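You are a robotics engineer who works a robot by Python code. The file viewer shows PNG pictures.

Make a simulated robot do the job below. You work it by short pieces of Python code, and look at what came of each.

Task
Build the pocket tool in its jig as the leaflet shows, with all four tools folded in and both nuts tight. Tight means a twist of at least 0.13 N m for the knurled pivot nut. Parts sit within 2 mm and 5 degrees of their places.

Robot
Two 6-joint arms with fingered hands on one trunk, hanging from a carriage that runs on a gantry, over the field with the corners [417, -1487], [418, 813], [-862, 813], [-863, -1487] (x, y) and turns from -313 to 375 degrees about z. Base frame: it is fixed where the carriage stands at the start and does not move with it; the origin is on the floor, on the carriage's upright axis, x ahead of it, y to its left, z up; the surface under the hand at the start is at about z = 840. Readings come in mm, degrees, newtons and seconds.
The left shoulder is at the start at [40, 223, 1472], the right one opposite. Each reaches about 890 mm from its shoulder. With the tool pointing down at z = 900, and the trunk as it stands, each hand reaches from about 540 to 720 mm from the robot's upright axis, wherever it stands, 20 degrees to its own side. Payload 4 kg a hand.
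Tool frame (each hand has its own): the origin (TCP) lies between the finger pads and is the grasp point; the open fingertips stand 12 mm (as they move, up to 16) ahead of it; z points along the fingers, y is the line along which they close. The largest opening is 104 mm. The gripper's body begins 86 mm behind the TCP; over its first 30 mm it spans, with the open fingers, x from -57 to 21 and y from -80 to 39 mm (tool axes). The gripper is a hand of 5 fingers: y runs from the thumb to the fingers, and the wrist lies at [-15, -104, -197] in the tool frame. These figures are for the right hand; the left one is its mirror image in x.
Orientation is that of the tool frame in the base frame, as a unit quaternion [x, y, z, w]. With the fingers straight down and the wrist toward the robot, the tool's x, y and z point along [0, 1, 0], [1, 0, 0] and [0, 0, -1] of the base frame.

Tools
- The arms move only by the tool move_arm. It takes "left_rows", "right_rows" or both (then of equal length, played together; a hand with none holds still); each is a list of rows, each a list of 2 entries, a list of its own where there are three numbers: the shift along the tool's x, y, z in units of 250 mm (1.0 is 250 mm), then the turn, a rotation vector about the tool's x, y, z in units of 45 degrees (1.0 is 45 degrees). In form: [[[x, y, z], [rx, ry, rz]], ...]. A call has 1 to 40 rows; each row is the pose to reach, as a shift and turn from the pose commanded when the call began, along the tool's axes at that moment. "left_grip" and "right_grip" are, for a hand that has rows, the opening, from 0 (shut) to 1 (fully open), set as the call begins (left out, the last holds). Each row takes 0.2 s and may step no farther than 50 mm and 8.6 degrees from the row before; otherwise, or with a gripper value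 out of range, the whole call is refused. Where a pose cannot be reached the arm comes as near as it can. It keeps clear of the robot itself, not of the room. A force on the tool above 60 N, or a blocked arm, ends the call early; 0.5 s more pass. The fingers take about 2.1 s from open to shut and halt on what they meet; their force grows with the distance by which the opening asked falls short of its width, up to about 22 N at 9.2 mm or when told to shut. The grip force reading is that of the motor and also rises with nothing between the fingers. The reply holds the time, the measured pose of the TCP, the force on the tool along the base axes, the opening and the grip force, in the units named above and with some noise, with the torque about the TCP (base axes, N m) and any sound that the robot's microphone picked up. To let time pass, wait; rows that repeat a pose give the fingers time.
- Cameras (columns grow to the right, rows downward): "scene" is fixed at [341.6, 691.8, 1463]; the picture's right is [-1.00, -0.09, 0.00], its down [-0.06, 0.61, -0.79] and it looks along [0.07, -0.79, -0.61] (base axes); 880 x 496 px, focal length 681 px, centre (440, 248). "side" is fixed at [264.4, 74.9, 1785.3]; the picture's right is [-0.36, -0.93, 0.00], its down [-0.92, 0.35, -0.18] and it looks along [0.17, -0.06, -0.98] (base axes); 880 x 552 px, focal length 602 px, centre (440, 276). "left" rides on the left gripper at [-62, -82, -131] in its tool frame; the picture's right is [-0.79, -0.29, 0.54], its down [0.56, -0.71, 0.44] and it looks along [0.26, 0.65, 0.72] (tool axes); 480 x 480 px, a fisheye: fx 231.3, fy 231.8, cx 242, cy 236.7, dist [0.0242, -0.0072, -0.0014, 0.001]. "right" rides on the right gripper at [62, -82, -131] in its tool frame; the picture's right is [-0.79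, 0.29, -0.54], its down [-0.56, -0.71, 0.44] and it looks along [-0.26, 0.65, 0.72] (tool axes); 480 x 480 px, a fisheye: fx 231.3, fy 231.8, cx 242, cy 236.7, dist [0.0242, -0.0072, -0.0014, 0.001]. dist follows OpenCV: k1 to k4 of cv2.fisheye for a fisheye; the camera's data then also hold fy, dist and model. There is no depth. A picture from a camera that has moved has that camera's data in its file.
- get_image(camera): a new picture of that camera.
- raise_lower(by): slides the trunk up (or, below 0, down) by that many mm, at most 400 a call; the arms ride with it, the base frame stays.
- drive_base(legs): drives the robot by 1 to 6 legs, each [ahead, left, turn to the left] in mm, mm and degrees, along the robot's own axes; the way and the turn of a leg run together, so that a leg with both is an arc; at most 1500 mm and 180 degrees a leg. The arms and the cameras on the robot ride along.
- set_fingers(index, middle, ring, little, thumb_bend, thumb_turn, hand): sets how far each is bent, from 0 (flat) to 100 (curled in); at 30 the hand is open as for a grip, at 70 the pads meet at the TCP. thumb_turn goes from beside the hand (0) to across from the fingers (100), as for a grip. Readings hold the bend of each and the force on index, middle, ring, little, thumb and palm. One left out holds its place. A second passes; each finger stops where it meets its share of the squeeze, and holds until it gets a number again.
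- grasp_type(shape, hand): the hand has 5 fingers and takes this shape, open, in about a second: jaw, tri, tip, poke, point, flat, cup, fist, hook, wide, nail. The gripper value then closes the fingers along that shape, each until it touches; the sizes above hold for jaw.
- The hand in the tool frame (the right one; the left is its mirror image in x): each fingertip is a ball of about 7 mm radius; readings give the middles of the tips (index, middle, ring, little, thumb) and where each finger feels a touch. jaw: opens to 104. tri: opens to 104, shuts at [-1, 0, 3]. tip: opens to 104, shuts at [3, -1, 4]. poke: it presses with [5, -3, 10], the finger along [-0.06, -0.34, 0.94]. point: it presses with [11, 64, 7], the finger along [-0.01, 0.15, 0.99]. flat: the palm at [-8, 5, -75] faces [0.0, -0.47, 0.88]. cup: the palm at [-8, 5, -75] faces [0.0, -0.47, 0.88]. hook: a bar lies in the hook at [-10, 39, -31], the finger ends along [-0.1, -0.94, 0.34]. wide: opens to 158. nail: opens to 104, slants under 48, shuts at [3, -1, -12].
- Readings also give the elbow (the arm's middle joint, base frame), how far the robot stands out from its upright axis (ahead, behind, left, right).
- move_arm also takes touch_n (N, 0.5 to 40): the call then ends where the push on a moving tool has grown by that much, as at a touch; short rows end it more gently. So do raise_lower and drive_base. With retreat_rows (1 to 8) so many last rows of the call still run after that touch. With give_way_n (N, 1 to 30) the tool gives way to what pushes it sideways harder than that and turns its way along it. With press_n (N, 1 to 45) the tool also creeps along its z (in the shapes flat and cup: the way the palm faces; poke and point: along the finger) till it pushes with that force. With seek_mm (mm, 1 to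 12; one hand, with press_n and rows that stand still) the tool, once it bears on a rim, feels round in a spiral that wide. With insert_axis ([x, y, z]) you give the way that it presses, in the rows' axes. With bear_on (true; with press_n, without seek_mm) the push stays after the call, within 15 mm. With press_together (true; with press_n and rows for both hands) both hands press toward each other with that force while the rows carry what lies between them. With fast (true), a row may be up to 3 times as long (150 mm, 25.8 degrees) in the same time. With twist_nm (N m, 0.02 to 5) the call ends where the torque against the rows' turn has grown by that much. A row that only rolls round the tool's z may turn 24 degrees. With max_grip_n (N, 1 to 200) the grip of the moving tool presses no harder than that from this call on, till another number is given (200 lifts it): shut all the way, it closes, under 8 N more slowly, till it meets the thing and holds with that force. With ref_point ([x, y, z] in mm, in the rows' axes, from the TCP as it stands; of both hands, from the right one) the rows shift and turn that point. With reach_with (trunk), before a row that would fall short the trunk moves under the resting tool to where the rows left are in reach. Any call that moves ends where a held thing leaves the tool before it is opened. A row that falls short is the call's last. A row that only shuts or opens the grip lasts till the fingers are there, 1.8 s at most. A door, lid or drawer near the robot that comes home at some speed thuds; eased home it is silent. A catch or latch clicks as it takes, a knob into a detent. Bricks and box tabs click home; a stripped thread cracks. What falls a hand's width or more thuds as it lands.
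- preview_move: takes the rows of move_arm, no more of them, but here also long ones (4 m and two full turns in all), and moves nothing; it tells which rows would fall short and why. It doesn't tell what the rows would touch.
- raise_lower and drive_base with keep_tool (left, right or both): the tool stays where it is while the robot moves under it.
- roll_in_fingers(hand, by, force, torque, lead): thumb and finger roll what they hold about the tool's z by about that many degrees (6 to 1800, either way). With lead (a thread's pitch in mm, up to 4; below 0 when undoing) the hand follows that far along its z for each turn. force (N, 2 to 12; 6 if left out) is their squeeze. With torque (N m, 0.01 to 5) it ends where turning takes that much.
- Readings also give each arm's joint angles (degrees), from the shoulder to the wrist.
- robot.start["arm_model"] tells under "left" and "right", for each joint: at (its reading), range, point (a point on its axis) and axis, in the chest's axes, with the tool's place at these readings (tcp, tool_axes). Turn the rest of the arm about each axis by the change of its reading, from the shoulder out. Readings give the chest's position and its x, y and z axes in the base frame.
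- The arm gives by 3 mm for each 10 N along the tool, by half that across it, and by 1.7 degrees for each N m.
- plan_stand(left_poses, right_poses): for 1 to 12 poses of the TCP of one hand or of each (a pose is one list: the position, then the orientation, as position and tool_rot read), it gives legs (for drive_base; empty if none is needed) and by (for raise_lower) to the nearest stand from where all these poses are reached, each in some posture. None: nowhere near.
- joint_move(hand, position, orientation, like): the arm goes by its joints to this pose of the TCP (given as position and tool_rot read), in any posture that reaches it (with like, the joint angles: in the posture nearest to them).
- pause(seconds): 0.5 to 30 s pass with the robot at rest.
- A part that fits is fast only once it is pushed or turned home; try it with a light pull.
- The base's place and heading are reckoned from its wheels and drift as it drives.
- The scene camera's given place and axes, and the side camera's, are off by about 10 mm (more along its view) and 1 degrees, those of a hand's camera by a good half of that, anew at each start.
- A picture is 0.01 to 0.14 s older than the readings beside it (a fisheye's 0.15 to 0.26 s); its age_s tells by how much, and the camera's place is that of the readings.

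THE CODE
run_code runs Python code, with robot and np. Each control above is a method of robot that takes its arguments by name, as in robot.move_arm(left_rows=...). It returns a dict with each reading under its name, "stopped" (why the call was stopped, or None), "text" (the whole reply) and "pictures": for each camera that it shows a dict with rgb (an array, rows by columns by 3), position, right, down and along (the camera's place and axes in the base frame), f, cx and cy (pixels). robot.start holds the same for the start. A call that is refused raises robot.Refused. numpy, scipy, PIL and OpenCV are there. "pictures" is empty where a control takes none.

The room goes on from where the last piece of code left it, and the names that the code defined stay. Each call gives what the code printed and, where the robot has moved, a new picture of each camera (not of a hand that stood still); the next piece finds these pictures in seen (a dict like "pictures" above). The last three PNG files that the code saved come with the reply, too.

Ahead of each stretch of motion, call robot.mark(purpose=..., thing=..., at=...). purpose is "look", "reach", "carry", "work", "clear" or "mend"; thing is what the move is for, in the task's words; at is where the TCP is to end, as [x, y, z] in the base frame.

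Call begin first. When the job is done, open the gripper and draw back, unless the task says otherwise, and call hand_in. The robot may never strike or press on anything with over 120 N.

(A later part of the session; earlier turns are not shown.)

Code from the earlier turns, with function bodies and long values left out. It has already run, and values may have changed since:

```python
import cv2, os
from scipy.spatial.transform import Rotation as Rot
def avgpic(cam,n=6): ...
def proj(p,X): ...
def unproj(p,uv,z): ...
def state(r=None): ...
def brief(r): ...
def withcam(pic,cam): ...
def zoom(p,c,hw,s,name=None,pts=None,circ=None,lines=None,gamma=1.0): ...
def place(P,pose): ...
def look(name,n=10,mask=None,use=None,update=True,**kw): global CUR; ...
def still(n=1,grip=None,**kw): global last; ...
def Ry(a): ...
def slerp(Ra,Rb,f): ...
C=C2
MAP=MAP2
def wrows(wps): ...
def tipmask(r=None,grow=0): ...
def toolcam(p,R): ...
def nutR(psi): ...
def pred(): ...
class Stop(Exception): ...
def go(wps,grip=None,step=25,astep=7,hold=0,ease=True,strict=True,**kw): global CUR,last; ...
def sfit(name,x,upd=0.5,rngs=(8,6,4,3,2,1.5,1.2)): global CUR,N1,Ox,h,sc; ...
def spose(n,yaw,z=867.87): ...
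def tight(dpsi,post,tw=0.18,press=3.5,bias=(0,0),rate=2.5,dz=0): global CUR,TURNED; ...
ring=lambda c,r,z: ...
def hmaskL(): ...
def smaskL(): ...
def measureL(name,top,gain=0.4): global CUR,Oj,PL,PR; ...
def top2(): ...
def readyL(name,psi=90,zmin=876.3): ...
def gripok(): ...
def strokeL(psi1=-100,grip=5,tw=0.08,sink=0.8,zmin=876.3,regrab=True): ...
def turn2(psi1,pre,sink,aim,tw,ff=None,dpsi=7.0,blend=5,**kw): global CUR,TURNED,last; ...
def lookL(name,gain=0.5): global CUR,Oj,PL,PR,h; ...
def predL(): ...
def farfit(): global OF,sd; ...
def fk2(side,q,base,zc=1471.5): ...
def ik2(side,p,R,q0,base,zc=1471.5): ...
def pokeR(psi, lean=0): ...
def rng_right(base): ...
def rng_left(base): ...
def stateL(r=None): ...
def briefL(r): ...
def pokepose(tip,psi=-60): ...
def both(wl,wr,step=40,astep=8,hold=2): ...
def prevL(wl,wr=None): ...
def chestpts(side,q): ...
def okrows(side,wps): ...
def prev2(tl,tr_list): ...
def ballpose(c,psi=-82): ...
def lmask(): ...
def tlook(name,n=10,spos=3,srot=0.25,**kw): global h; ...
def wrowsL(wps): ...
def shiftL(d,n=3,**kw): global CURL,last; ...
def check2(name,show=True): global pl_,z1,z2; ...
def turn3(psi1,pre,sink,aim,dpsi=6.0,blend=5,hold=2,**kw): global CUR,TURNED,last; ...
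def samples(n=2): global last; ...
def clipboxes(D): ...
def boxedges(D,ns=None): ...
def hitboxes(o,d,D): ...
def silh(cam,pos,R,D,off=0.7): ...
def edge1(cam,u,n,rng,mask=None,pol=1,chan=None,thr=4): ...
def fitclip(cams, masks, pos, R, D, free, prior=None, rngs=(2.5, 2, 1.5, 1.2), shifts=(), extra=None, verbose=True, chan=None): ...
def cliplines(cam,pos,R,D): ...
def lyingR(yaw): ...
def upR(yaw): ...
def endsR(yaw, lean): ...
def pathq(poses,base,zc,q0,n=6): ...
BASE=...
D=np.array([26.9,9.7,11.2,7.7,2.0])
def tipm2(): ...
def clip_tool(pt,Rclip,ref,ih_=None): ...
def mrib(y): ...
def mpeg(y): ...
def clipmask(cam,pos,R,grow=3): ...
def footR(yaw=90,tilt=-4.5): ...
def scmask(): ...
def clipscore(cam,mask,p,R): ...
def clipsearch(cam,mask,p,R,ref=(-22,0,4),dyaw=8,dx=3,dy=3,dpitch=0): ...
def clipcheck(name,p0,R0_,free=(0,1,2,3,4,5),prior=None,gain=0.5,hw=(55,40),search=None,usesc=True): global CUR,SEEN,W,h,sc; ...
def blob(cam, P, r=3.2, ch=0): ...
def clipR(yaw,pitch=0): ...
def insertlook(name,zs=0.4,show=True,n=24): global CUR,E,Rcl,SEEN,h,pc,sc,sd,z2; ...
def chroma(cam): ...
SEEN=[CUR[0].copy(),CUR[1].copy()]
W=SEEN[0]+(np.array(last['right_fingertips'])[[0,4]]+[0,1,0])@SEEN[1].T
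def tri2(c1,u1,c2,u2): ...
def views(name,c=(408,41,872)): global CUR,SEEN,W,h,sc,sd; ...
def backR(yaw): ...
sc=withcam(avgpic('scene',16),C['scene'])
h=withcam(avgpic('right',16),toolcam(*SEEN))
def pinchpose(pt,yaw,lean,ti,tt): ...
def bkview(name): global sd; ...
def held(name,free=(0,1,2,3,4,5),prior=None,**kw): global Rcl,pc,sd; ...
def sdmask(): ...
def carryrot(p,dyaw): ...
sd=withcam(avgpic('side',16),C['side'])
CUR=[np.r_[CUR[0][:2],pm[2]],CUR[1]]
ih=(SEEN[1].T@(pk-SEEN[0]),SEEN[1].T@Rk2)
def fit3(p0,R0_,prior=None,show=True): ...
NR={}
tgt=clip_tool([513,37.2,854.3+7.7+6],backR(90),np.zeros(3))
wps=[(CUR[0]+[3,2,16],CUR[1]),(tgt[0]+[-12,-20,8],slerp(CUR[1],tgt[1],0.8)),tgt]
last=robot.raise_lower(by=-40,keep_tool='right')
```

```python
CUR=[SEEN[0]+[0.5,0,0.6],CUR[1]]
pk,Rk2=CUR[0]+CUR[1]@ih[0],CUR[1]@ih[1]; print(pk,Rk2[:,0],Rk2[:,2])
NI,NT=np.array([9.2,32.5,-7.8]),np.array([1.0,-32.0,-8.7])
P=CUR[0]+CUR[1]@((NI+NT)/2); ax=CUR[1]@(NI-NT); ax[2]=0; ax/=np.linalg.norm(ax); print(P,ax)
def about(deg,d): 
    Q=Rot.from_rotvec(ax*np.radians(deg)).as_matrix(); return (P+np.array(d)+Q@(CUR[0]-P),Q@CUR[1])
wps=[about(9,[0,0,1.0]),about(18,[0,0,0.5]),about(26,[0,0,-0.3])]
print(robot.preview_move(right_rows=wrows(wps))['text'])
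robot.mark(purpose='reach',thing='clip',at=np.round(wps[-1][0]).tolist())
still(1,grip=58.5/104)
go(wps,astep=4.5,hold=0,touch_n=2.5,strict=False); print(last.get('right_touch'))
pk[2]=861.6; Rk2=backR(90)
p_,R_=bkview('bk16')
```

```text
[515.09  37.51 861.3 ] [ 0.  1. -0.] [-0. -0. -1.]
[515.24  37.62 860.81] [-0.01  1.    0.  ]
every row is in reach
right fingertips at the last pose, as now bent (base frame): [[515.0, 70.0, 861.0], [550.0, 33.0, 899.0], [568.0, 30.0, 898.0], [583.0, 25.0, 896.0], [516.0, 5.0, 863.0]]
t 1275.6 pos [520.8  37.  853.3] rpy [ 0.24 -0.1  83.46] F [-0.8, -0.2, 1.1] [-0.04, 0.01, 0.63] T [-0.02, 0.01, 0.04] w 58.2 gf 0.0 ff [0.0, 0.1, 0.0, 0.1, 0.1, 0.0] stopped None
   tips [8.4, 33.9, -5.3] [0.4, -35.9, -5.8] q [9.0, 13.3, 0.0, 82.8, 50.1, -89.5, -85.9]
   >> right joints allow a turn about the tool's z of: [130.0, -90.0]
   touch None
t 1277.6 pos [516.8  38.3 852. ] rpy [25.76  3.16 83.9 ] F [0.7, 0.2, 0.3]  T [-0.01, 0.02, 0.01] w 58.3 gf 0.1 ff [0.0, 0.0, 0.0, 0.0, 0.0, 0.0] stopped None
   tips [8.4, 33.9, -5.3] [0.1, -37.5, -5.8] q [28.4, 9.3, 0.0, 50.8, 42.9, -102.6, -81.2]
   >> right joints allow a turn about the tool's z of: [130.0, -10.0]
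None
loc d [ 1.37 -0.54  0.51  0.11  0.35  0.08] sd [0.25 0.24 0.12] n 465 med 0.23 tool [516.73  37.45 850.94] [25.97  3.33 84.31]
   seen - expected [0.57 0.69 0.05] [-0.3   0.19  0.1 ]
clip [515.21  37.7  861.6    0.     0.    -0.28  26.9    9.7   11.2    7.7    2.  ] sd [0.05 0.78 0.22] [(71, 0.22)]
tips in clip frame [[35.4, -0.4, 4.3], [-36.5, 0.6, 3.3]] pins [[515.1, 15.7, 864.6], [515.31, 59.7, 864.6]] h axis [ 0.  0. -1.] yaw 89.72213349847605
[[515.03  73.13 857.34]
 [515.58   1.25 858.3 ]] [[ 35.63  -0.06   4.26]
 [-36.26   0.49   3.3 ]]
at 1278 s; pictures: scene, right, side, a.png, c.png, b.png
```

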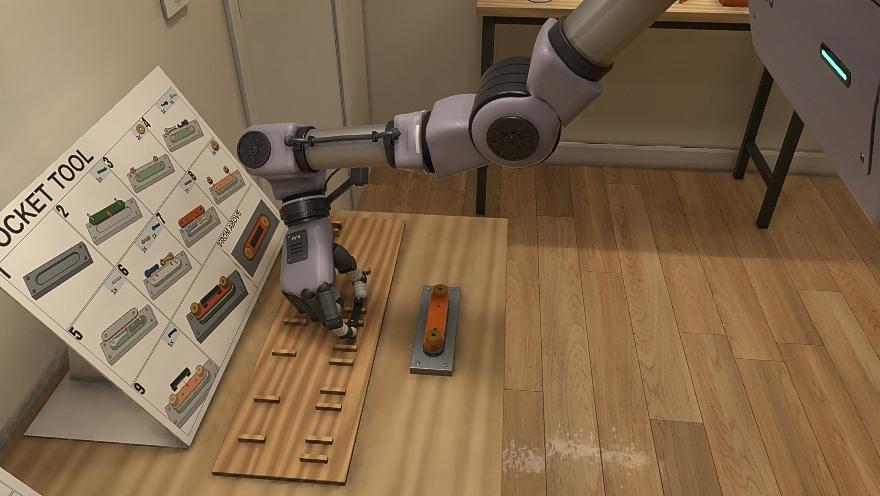

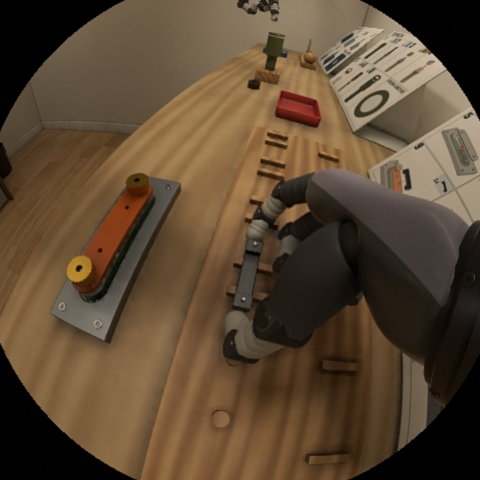

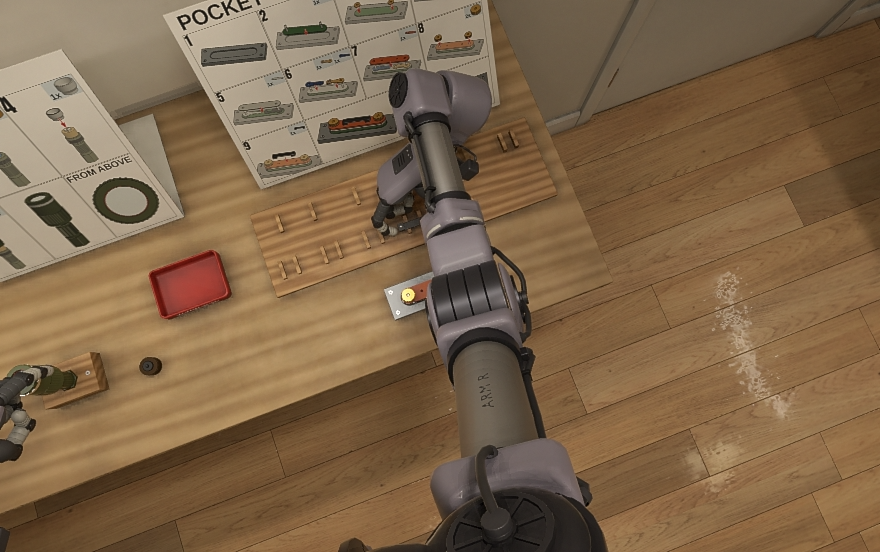

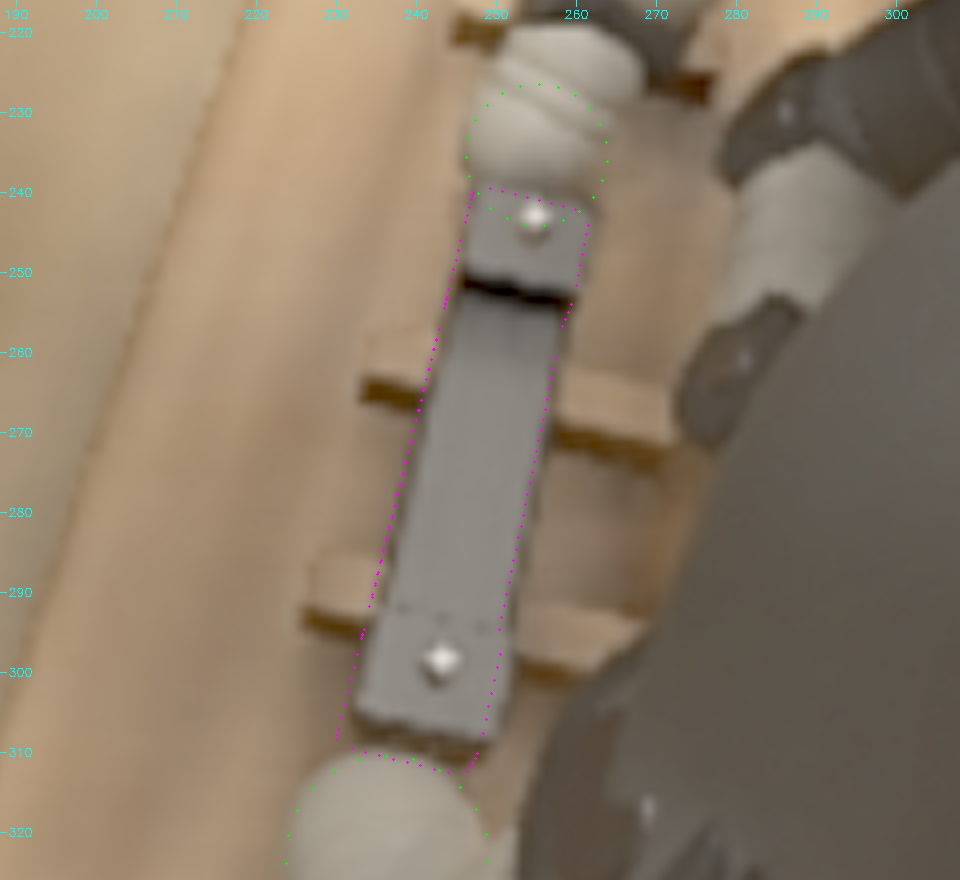

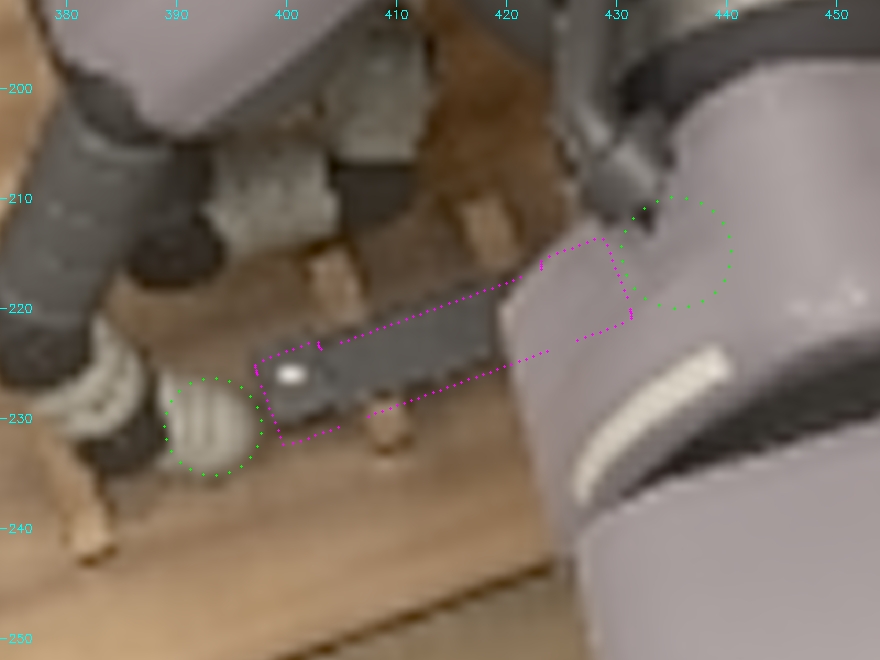

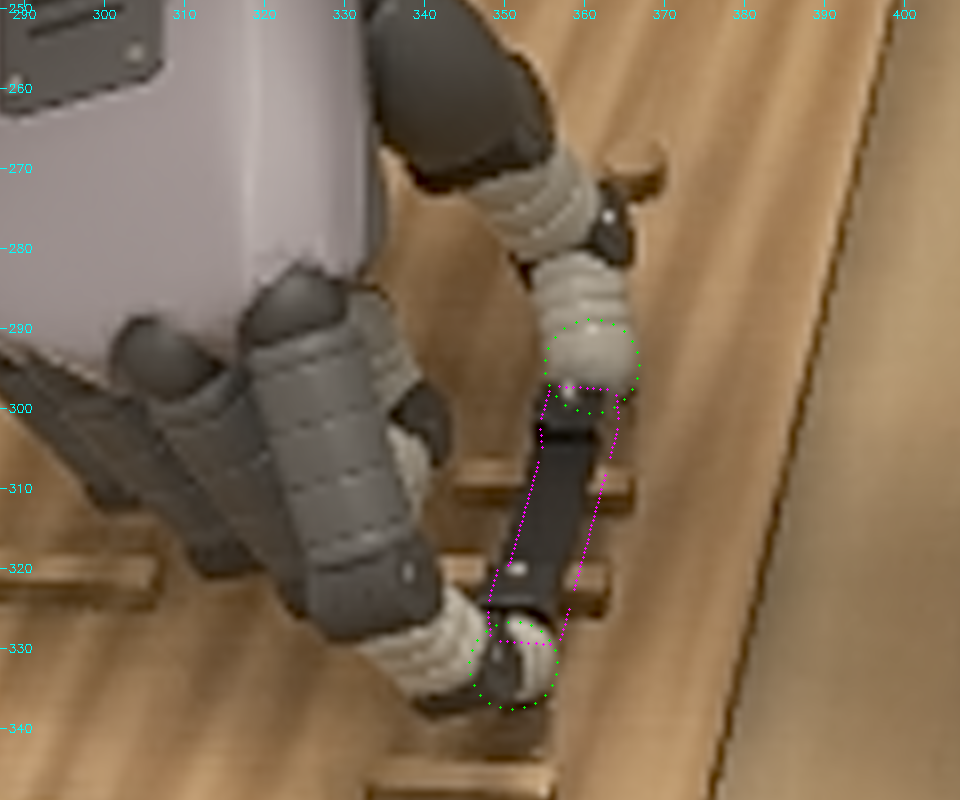

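```python
still(4,grip=0.35,max_grip_n=5)
pk=np.array([516.3,37.8,861.6]); Rk2=backR(89.6)
p_,R_=bkview('bk17')
```

```text
t 1279.2 pos [516.9  38.3 852. ] rpy [25.76  3.16 83.9 ] F [0.9, -0.4, 0.2] [-0.03, -0.02, 0.1] T [0.03, -0.02, 0.0] w 51.9 gf 4.5 ff [4.2, 0.0, 0.1, 0.0, 4.2, 0.0] stopped None
   tips [9.5, 31.1, -9.2] [0.0, -32.5, -9.7] q [28.5, 9.3, 0.0, 50.7, 42.9, -102.6, -81.2]
   >> right joints allow a turn about the tool's z of: [130.0, -10.0]
   touch [[7.9, 26.0, -9.5], None, None, None, [1.2, -26.7, -9.3]]
loc d [ 1.15 -0.58  0.57  0.12  0.37  0.09] sd [0.25 0.24 0.12] n 461 med 0.24 tool [516.7   37.47 850.87] [25.97  3.33 84.32]
   seen - expected [ 0.11  0.19 -0.05] [-0.08  0.05  0.03]
clip [516.44  37.31 861.6    0.     0.     1.12  26.9    9.7   11.2    7.7    2.  ] sd [0.07 0.94 0.28] [(41, 0.25)]
tips in clip frame [[33.2, -0.6, 0.2], [-31.1, 1.0, 0.2]] pins [[516.72, 15.31, 864.6], [516.17, 59.31, 864.6]] h axis [ 0.  0. -1.] yaw 90.721881083645
[[515.45  70.53 861.42]
 [517.86   6.26 861.41]] [[ 32.72  -1.07   0.18]
 [-31.53   1.78   0.19]]
touch world [516.51  65.28 861.28]
touch world [517.18  12.15 861.24]
at 1279 s; pictures: scene, right, side, a.png, c.png, b.png
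```

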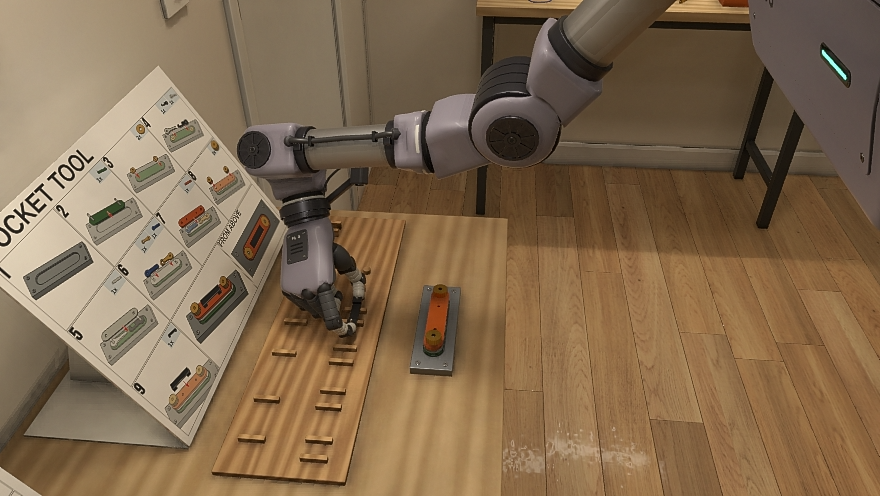

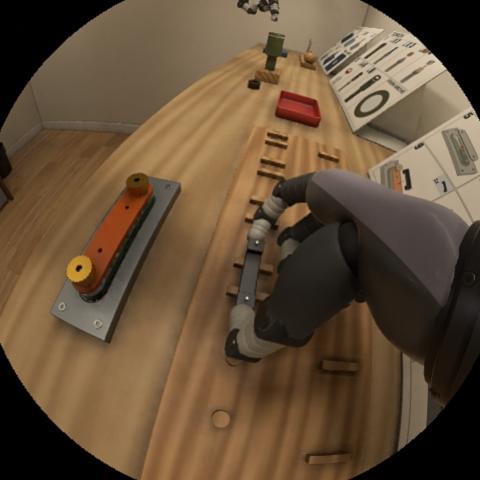

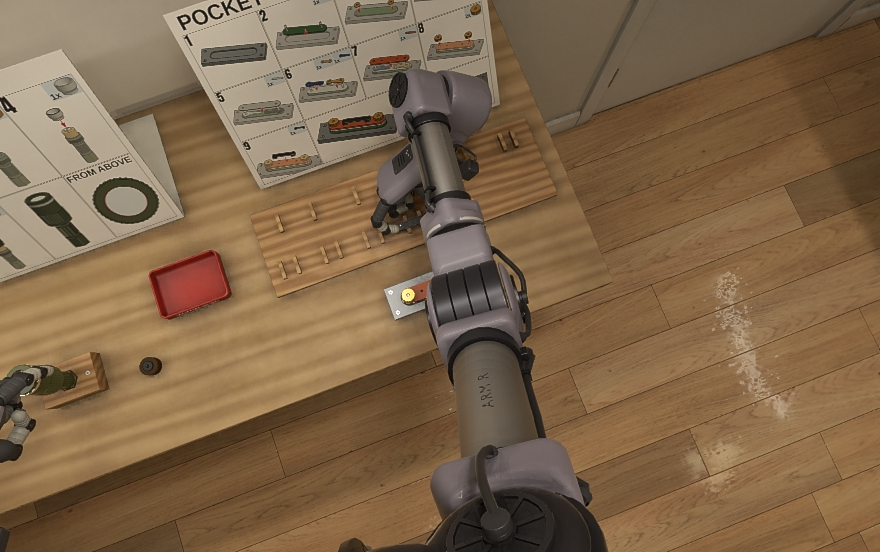

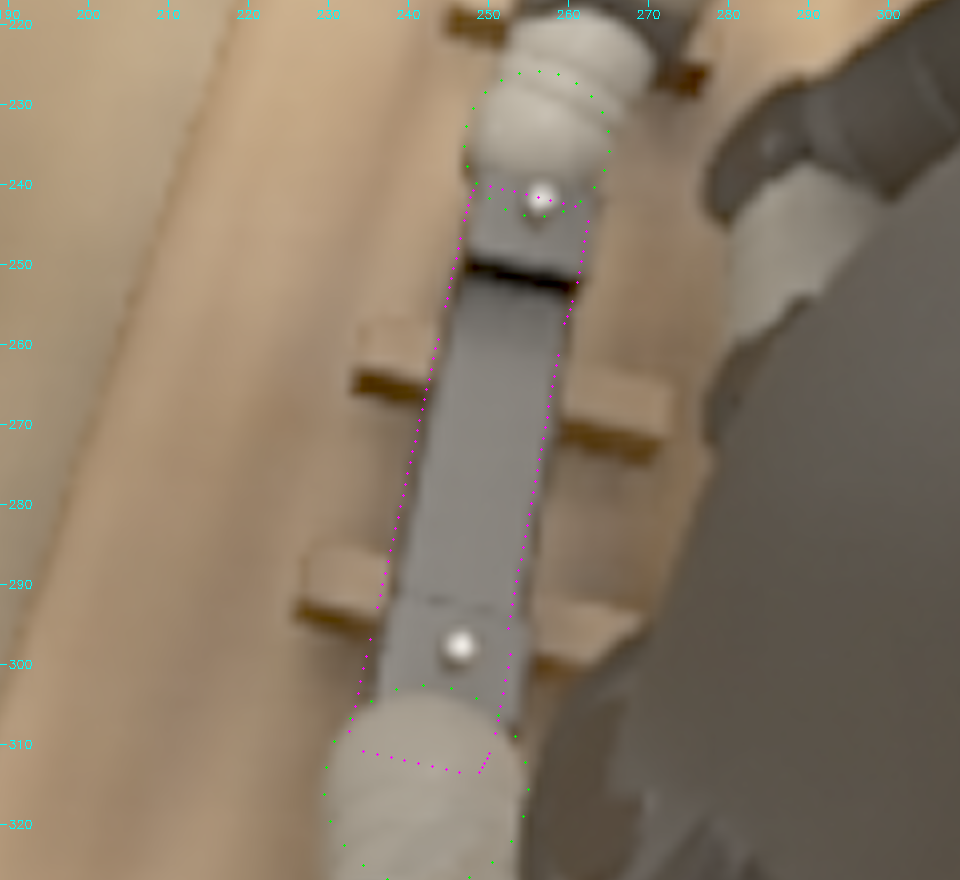

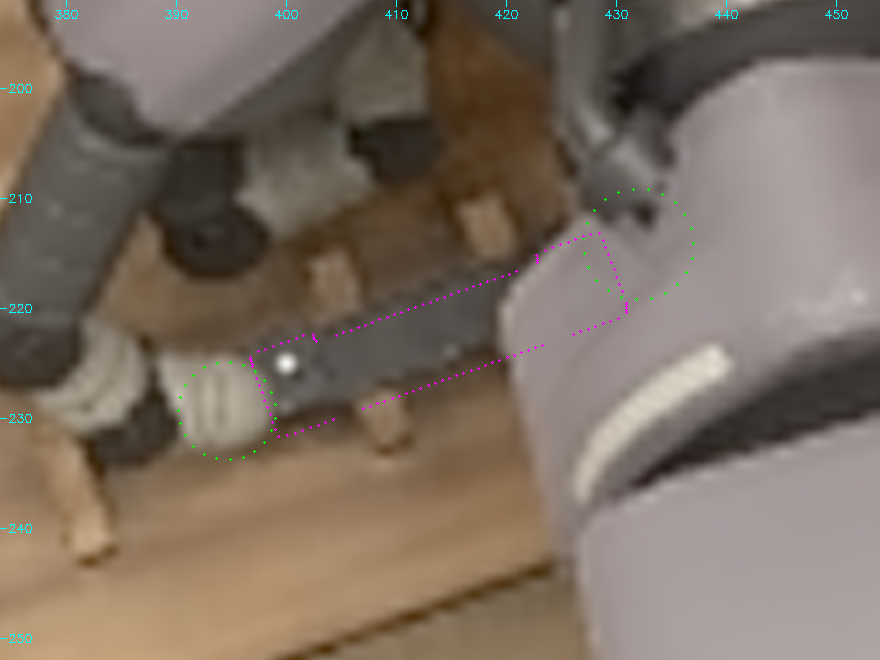

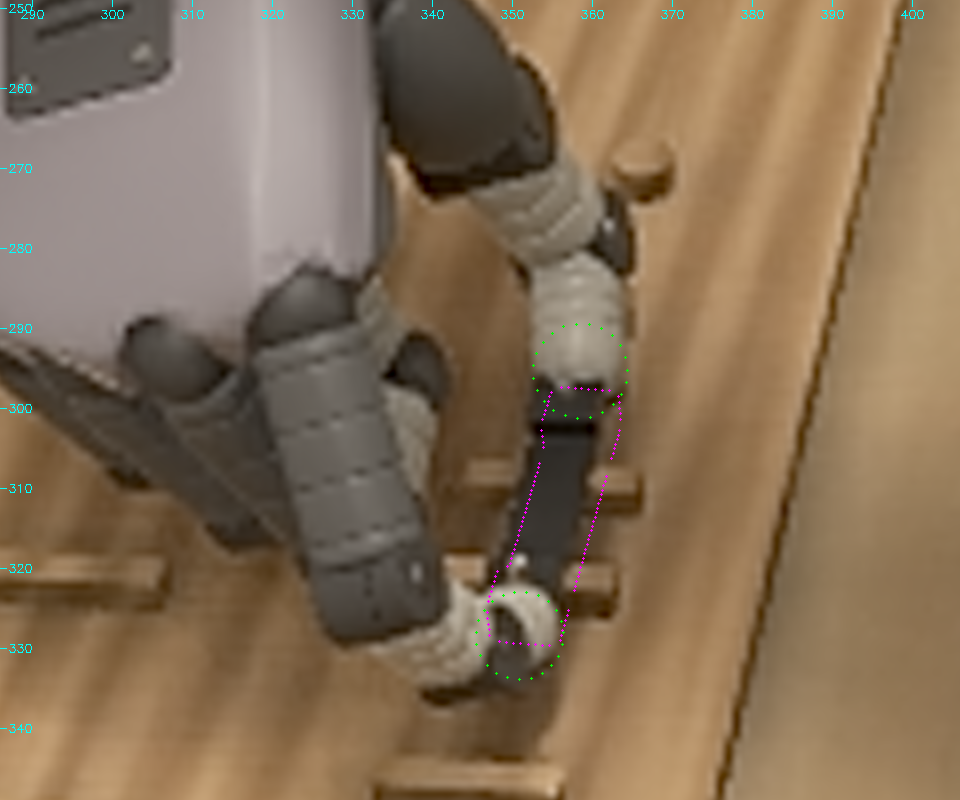

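```python
pB=tri2(h,(256.3,241.8),sc,(351,319)); pB2=tri2(sd,(400,225),sc,(351,319)); print(pB,pB2,unproj(h,np.array([246.6,297.8]),pB[2]))
m1=np.zeros((496,880),np.uint8); cv2.circle(m1,(351,328),7,1,-1); cv2.circle(m1,(358,292),7,1,-1)
m2=np.zeros((552,880),np.uint8); cv2.circle(m2,(393,229),7,1,-1); m2[:,419:]=1
p_,R_,_=fitclip([h,sc,sd],[tipm2(),m1>0,m2>0],np.array([517.7,37.8,863.3]),backR(90.3),D,[0,1,2,3,4,5],prior={0:2,1:1,2:2,3:2,4:5,5:3},rngs=(2,1.5,1.2))
print(p_,R_[:,0],R_[:,2],(W-p_)@R_)
u_=proj(h,p_); zoom(h,(round(u_[0]),round(u_[1])),(45,50),8,'a.png',gamma=0.5,lines=[cliplines(h,p_,R_,D)])
u_=proj(sc,p_); zoom(sc,(round(u_[0]),round(u_[1])),(26,26),15,'b.png',gamma=0.6,lines=[cliplines(sc,p_,R_,D)])
```

```text
[516.68  59.73 867.61] [517.15  60.12 867.92] [517.79  16.01 867.61]
clip [517.81  37.16 866.     2.45   4.59   2.32  26.9    9.7   11.2    7.7    2.  ] sd [0.15 0.33 0.5  1.3  1.3  0.33] [(52, 0.28), (67, 0.22), (43, 0.49)]
[517.81  37.16 866.  ] [-0.04  1.    0.04] [-0.08  0.04 -1.  ] [[ 33.2   -0.41   6.12]
 [-31.05  -1.05   3.3 ]]
at 1279 s; pictures: a.png, b.png
```

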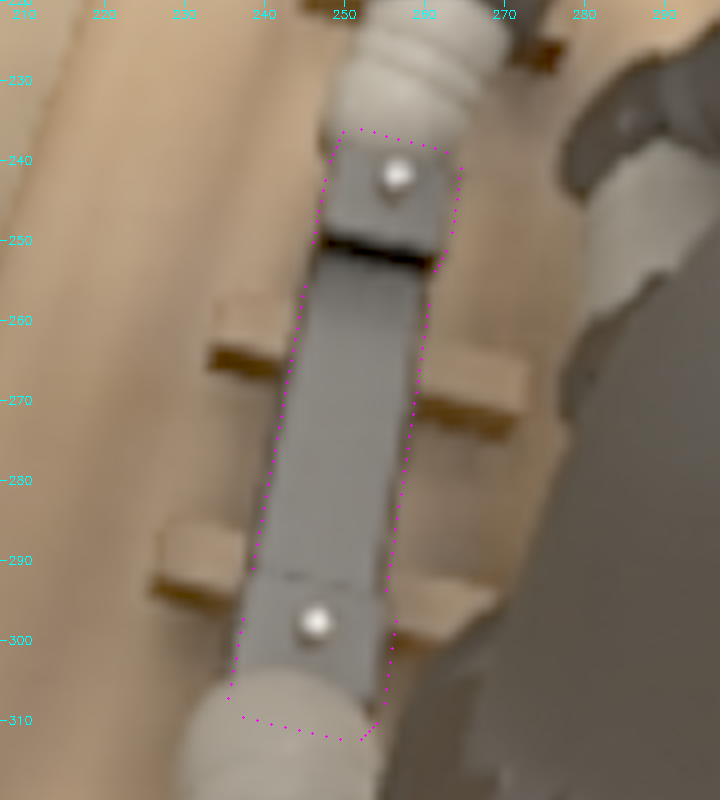

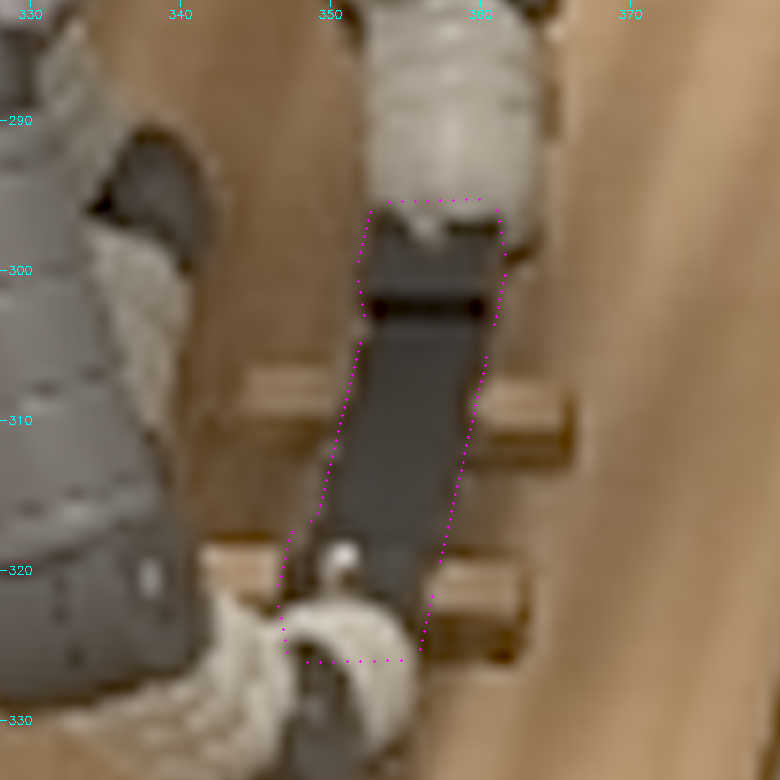

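```python
pk,Rk2=np.array([517.4,37.8,864.5]),Ry(2)@backR(91.4)
ih=(SEEN[1].T@(pk-SEEN[0]),SEEN[1].T@Rk2)
EDG=np.array([0,-5.6,7.7])
Rf=Ry(-80)@backR(90); print(Rf@EDG,Rf@[0,5.6,7.7],Rf[:,2])
fin=clip_tool([601,-153.8,859+7],Rf,EDG)
wps=[clip_tool([521,30,882],Ry(-6)@backR(91),np.array([0,0,3.])),clip_tool([560,-60,890],Ry(-45)@backR(90.5),np.array([0,0,3.])),clip_tool([596,-146,884],Ry(-77)@backR(90),np.array([0,0,3.])),fin]
o,w=pathq([tuple(CUR)]+wps,BASE,1432,last['right_joint angles']); print(w,np.array(o))
print(np.degrees(np.arccos(-fin[1][2,2])),toolcam(*fin)['position'])
r=robot.preview_move(right_rows=wrows(wps)); print(r['text'])
if 'every row is in reach' in r['text']:
    robot.mark(purpose='carry',thing='clip',at=np.round(fin[0]-[0,0,7]).tolist())
    go(wps,step=16,astep=5.5,hold=0,strict=False); print(last.get('right_touch'))
```

```text
[ 6.61  0.   -6.85] [ 8.56 -0.    4.18] [ 0.98  0.   -0.17]
1.1176331587844842e-11 [[  29.14    9.22    0.     49.48   42.39 -102.5   -81.72]
 [  21.56   11.73    0.     67.14   46.83 -103.2   -78.9 ]
 [   6.52   28.29    0.     82.74   68.9   -72.24 -100.97]
 [   9.35   36.64    0.     58.82  108.2   -57.59 -153.81]
 [  13.32   35.73    0.     49.03  112.25  -60.67 -163.67]]
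55.83028748427347 [ 456.26 -230.31  880.77]
every row is in reach
right fingertips at the last pose, as now bent (base frame): [[596.0, -123.0, 872.0], [564.0, -159.0, 910.0], [568.0, -164.0, 928.0], [572.0, -169.0, 943.0], [595.0, -187.0, 872.0]]
t 1283.1 pos [ 605.9 -154.5  872.4] rpy [-55.6   -6.82  85.68] F [0.5, -0.2, -0.2]  T [0.0, 0.04, -0.03] w 51.4 gf 4.4 ff [4.3, 0.0, 0.0, 0.0, 4.3, 0.0] stopped None
   tips [9.5, 31.1, -9.2] [0.8, -32.5, -11.1] q [12.7, 35.9, 0.0, 49.7, 112.8, -60.6, -163.3]
   >> right joints allow a turn about the tool's z of: [60.0, -70.0]
[[7.6, 25.5, -10.0], None, None, None, [1.0, -26.7, -11.2]]
at 1283 s; pictures: scene, right, side
```

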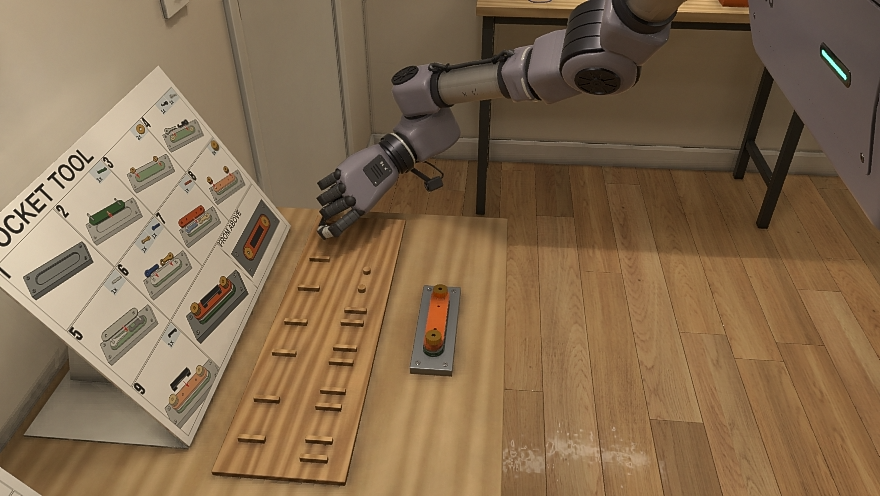

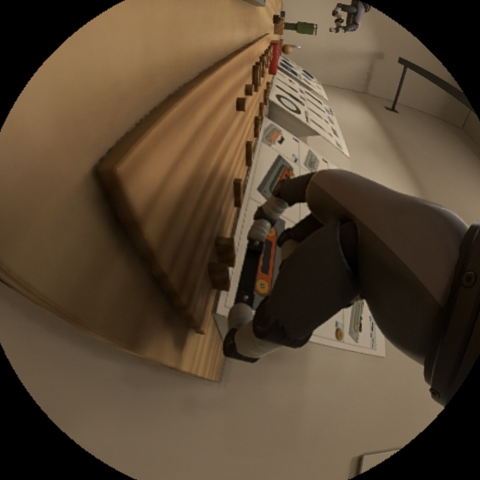

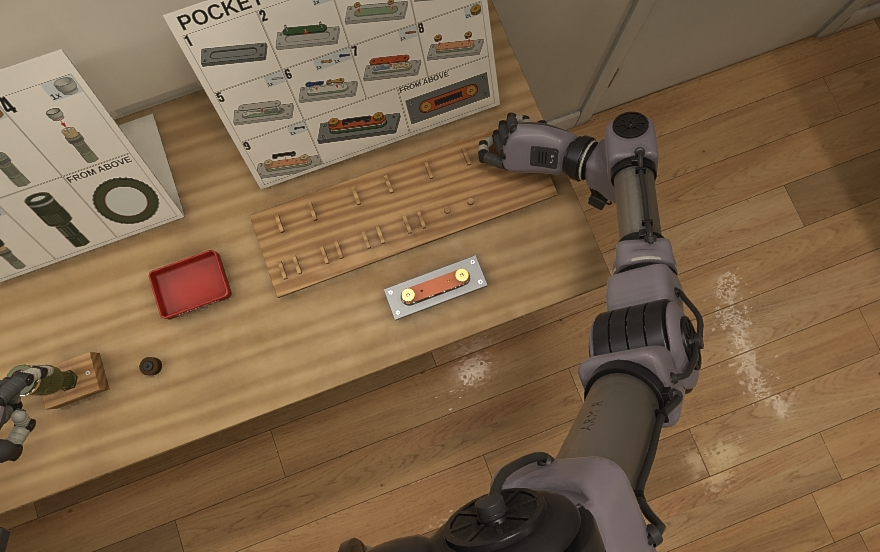

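```python
E=[CUR[0].copy(),CUR[1].copy()]
pc,Rcl=CUR[0]+CUR[1]@ih[0],CUR[1]@ih[1]
h=look('fl1',24,tipmask()|clipmask(toolcam(*CUR),pc,Rcl,3),spos=2,srot=0.15,search=False,use=['board','ribA','ribB','ribC']); SEEN=[CUR[0].copy(),CUR[1].copy()]; CUR=E
pc,Rcl=SEEN[0]+SEEN[1]@ih[0],SEEN[1]@ih[1]; print(pc,pc+Rcl@EDG,Rcl[:,0])
L=[place(mrib(MAP[k][1])[0],MAP[k][1]) for k in ('ribA','ribB','ribC')]
zoom(h,(238,265),(50,65),7,'a.png',gamma=0.45,lines=L+[cliplines(h,pc,Rcl,D)])
zoom(h,(238,265),(50,65),7,'b.png',gamma=0.45)
sc=withcam(avgpic('scene',16),C['scene']); u_=proj(sc,pc); zoom(sc,(round(u_[0]),round(u_[1])),(30,26),14,'c.png',gamma=0.7,lines=L+[cliplines(sc,pc,Rcl,D)])
```

```text
loc d [-1.6   0.24 -0.48 -0.02 -0.09 -0.19] sd [0.33 0.2  0.35] n 454 med 0.27 tool [ 607.13 -154.31  870.75] [-55.5   -7.05  85.47]
   seen - expected [-0.66 -0.18  0.5 ] [ 0.52  0.03 -0.16]
[ 593.74 -153.97  873.36] [ 600.34 -153.93  866.51] [0.   1.   0.01]
at 1283 s; pictures: a.png, b.png, c.png
```

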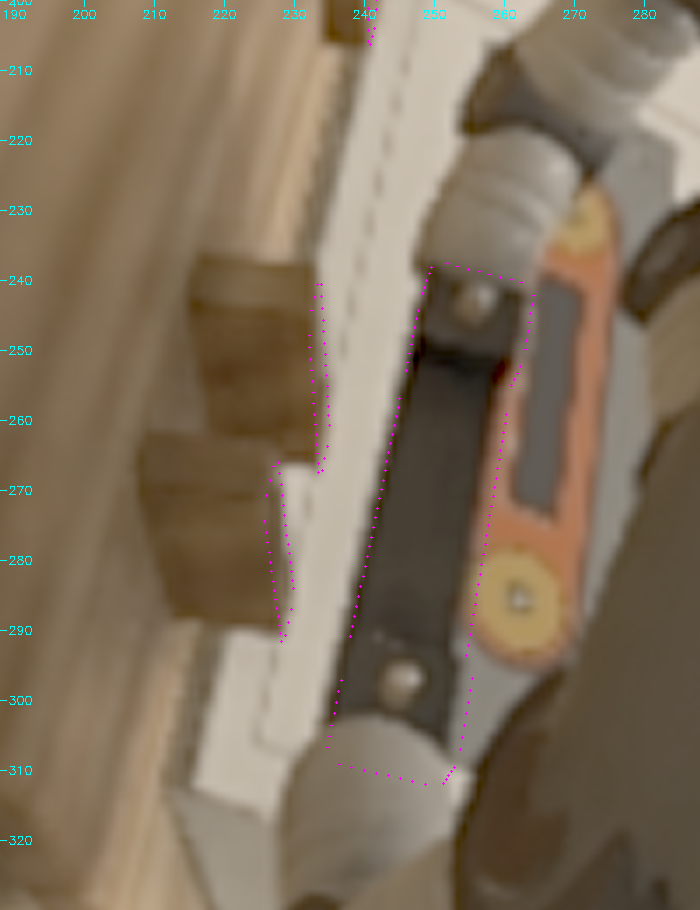

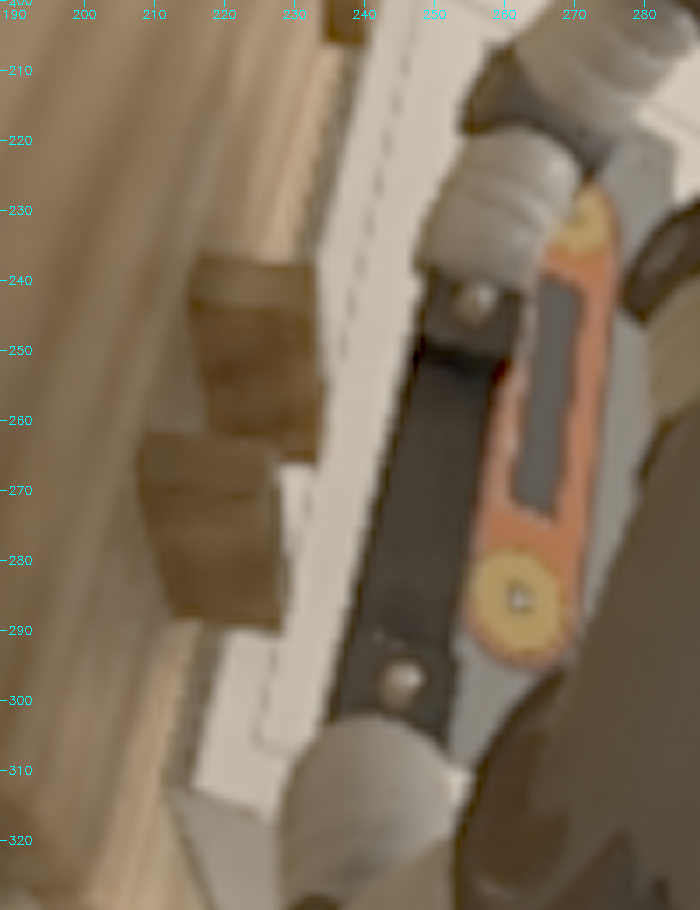

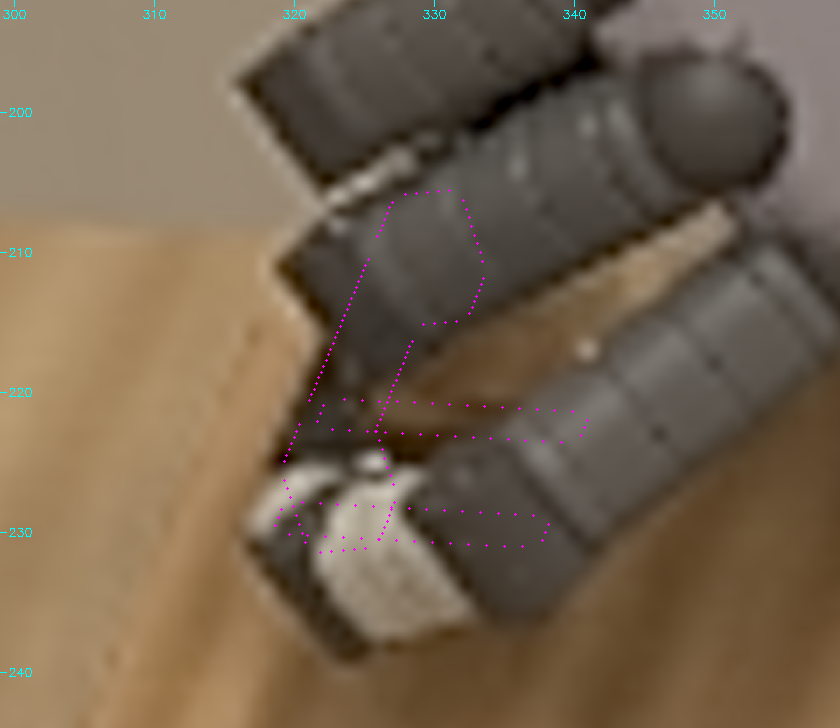

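```python
CUR=[0.5*(CUR[0]+SEEN[0]),CUR[1]]
E0=CUR[0].copy()
go([(CUR[0]+[1.5,0,-5.5],CUR[1]),(CUR[0]+[0.3,0,-8.3],CUR[1])],step=1.6,hold=2,touch_n=1.8,strict=False); print(last.get('right_touch'))
def flview(name):
    global h,SEEN,CUR,pc,Rcl,sc
    E=[CUR[0].copy(),CUR[1].copy()]
    pc,Rcl=CUR[0]+CUR[1]@ih[0],CUR[1]@ih[1]
    h=look(name,24,tipmask()|clipmask(toolcam(*CUR),pc,Rcl,3),spos=2,srot=0.15,search=False,use=['board','ribA','ribB','ribC']); SEEN=[CUR[0].copy(),CUR[1].copy()]; CUR=E
    pc,Rcl=SEEN[0]+SEEN[1]@ih[0],SEEN[1]@ih[1]; print(pc,pc+Rcl@EDG,Rcl[:,0])
    zoom(h,(238,265),(50,65),7,'a.png',gamma=0.45,lines=L+[cliplines(h,pc,Rcl,D)])
    sc=withcam(avgpic('scene',16),C['scene']); u_=proj(sc,pc); zoom(sc,(round(u_[0]),round(u_[1])),(30,26),14,'c.png',gamma=0.7,lines=L+[cliplines(sc,pc,Rcl,D)])
if last['stopped']: CUR=[state()[0]+[1.0,0,-1.2],CUR[1]]
flview('fl2')
```

```text
t 1285.1 pos [ 607.6 -154.   863.1] rpy [-55.18  -6.75  85.5 ] F [-0.2, -0.6, 1.8]  T [-0.02, -0.04, 0.01] w 51.0 gf 4.9 ff [4.7, 0.1, 0.0, 0.0, 4.5, 0.0] stopped stopped in row 8 (right hand): the force on the tool changed by as much as was asked; the commanded pose now lies on the row's line, as far along as the tool got
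   tips [8.9, 30.6, -9.5] [0.0, -34.3, -10.4] q [15.1, 35.0, 0.0, 45.1, 112.3, -62.0, -165.8]
   >> right joints allow a turn about the tool's z of: [70.0, -60.0]
   >> stopped in row 8 (right hand): the force on the tool changed by as much as was asked; the commanded pose now lies on the row's line, as far along as the tool got
[[8.0, 25.6, -9.5], None, None, None, [1.2, -28.0, -10.1]]
loc d [-0.29  0.13  0.86 -0.   -0.   -0.01] sd [0.36 0.22 0.52] n 395 med 0.27 tool [ 608.01 -154.91  862.95] [-55.38  -6.89  85.46]
   seen - expected [-0.59 -0.91  1.05] [ 0.12 -0.21 -0.06]
[ 594.62 -154.57  865.6 ] [ 601.21 -154.54  858.73] [0.   1.   0.01]
at 1285 s; pictures: scene, right, side, a.png, c.png
```

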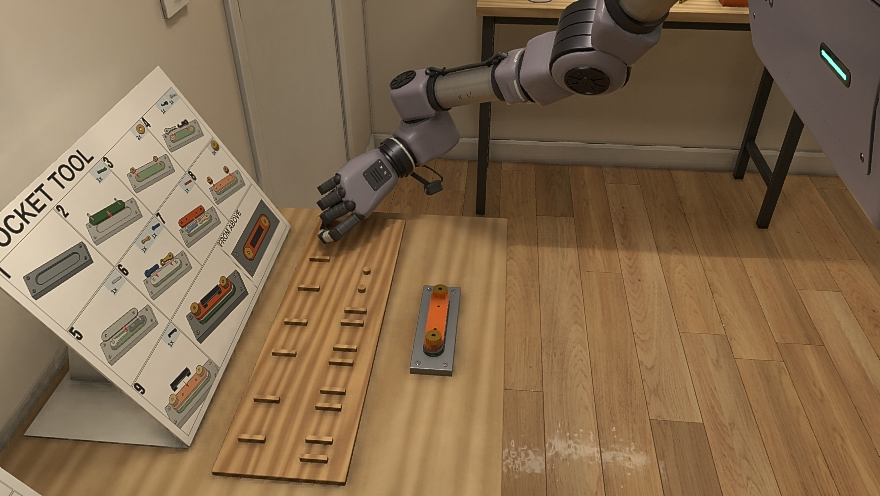

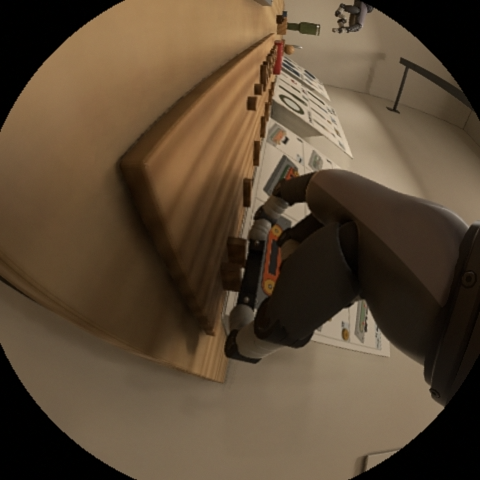

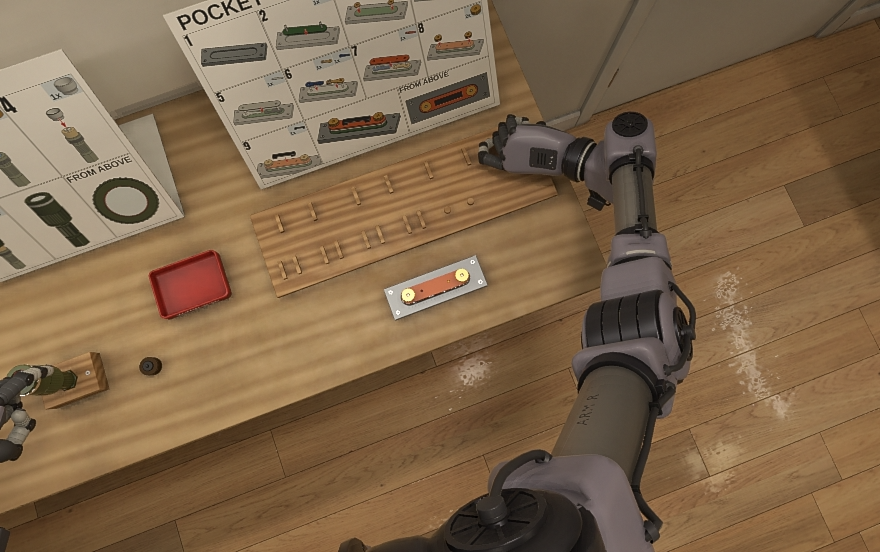

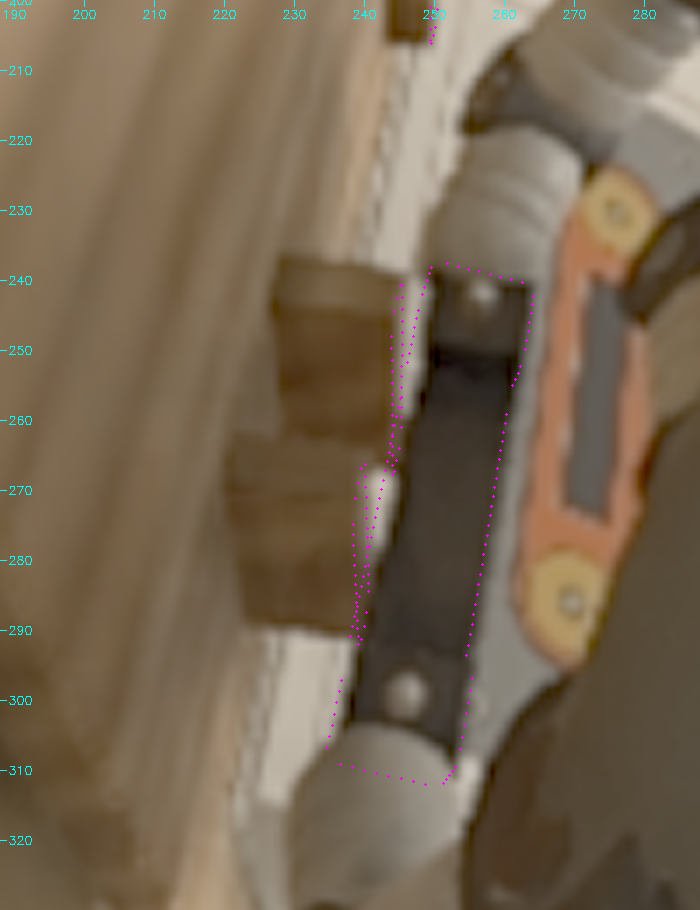

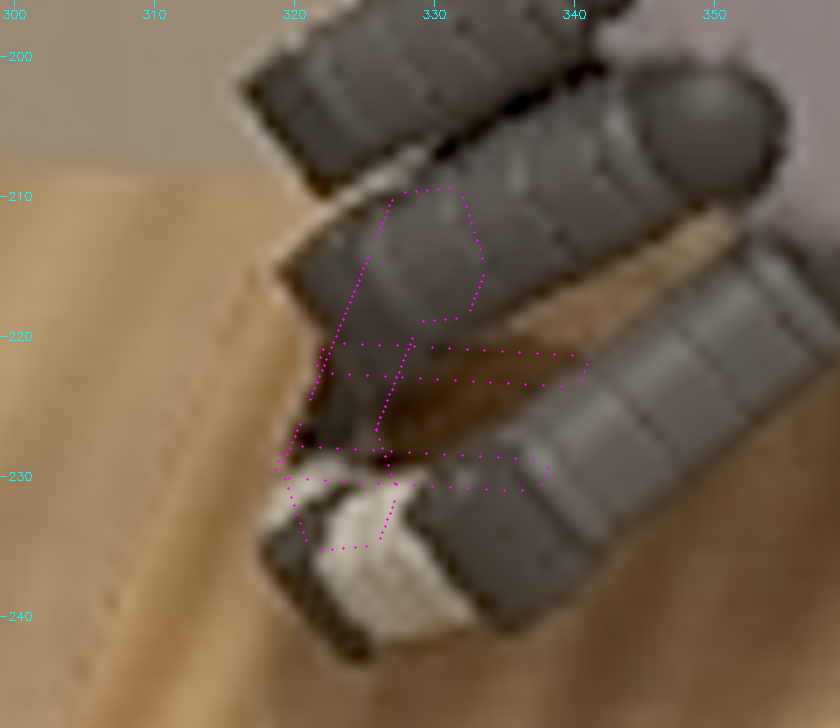

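```python
robot.mark(purpose='work',thing='clip',at=np.round(CUR[0]+[-2,0,-0.5]).tolist())
go([(CUR[0]+[-2.2,0.3,-0.5],CUR[1])],step=1.1,hold=1,strict=False); print(last.get('right_touch'))
flview('fl3')
```

```text
t 1286.2 pos [ 604.5 -153.9  863.2] rpy [-55.34  -6.81  85.66] F [0.6, -0.5, 1.1]  T [-0.05, 0.03, 0.01] w 51.0 gf 4.9 ff [4.2, 0.0, 0.1, 0.0, 4.8, 0.1] stopped None
   tips [8.9, 29.9, -10.4] [0.0, -34.3, -10.4] q [14.4, 35.2, 0.0, 45.9, 112.6, -61.7, -165.7]
   >> right joints allow a turn about the tool's z of: [70.0, -60.0]
[[8.1, 26.2, -10.3], None, None, None, [0.4, -28.0, -10.3]]
loc d [-0.39  0.72  1.08  0.1  -0.03 -0.07] sd [0.36 0.21 0.53] n 380 med 0.24 tool [ 606.33 -154.53  862.86] [-55.41  -6.95  85.55]
   seen - expected [-0.07 -0.83  1.46] [ 0.18 -0.25  0.03]
[ 592.94 -154.2   865.5 ] [ 599.54 -154.16  858.63] [0.   1.   0.01]
at 1286 s; pictures: scene, side, a.png, c.png
```

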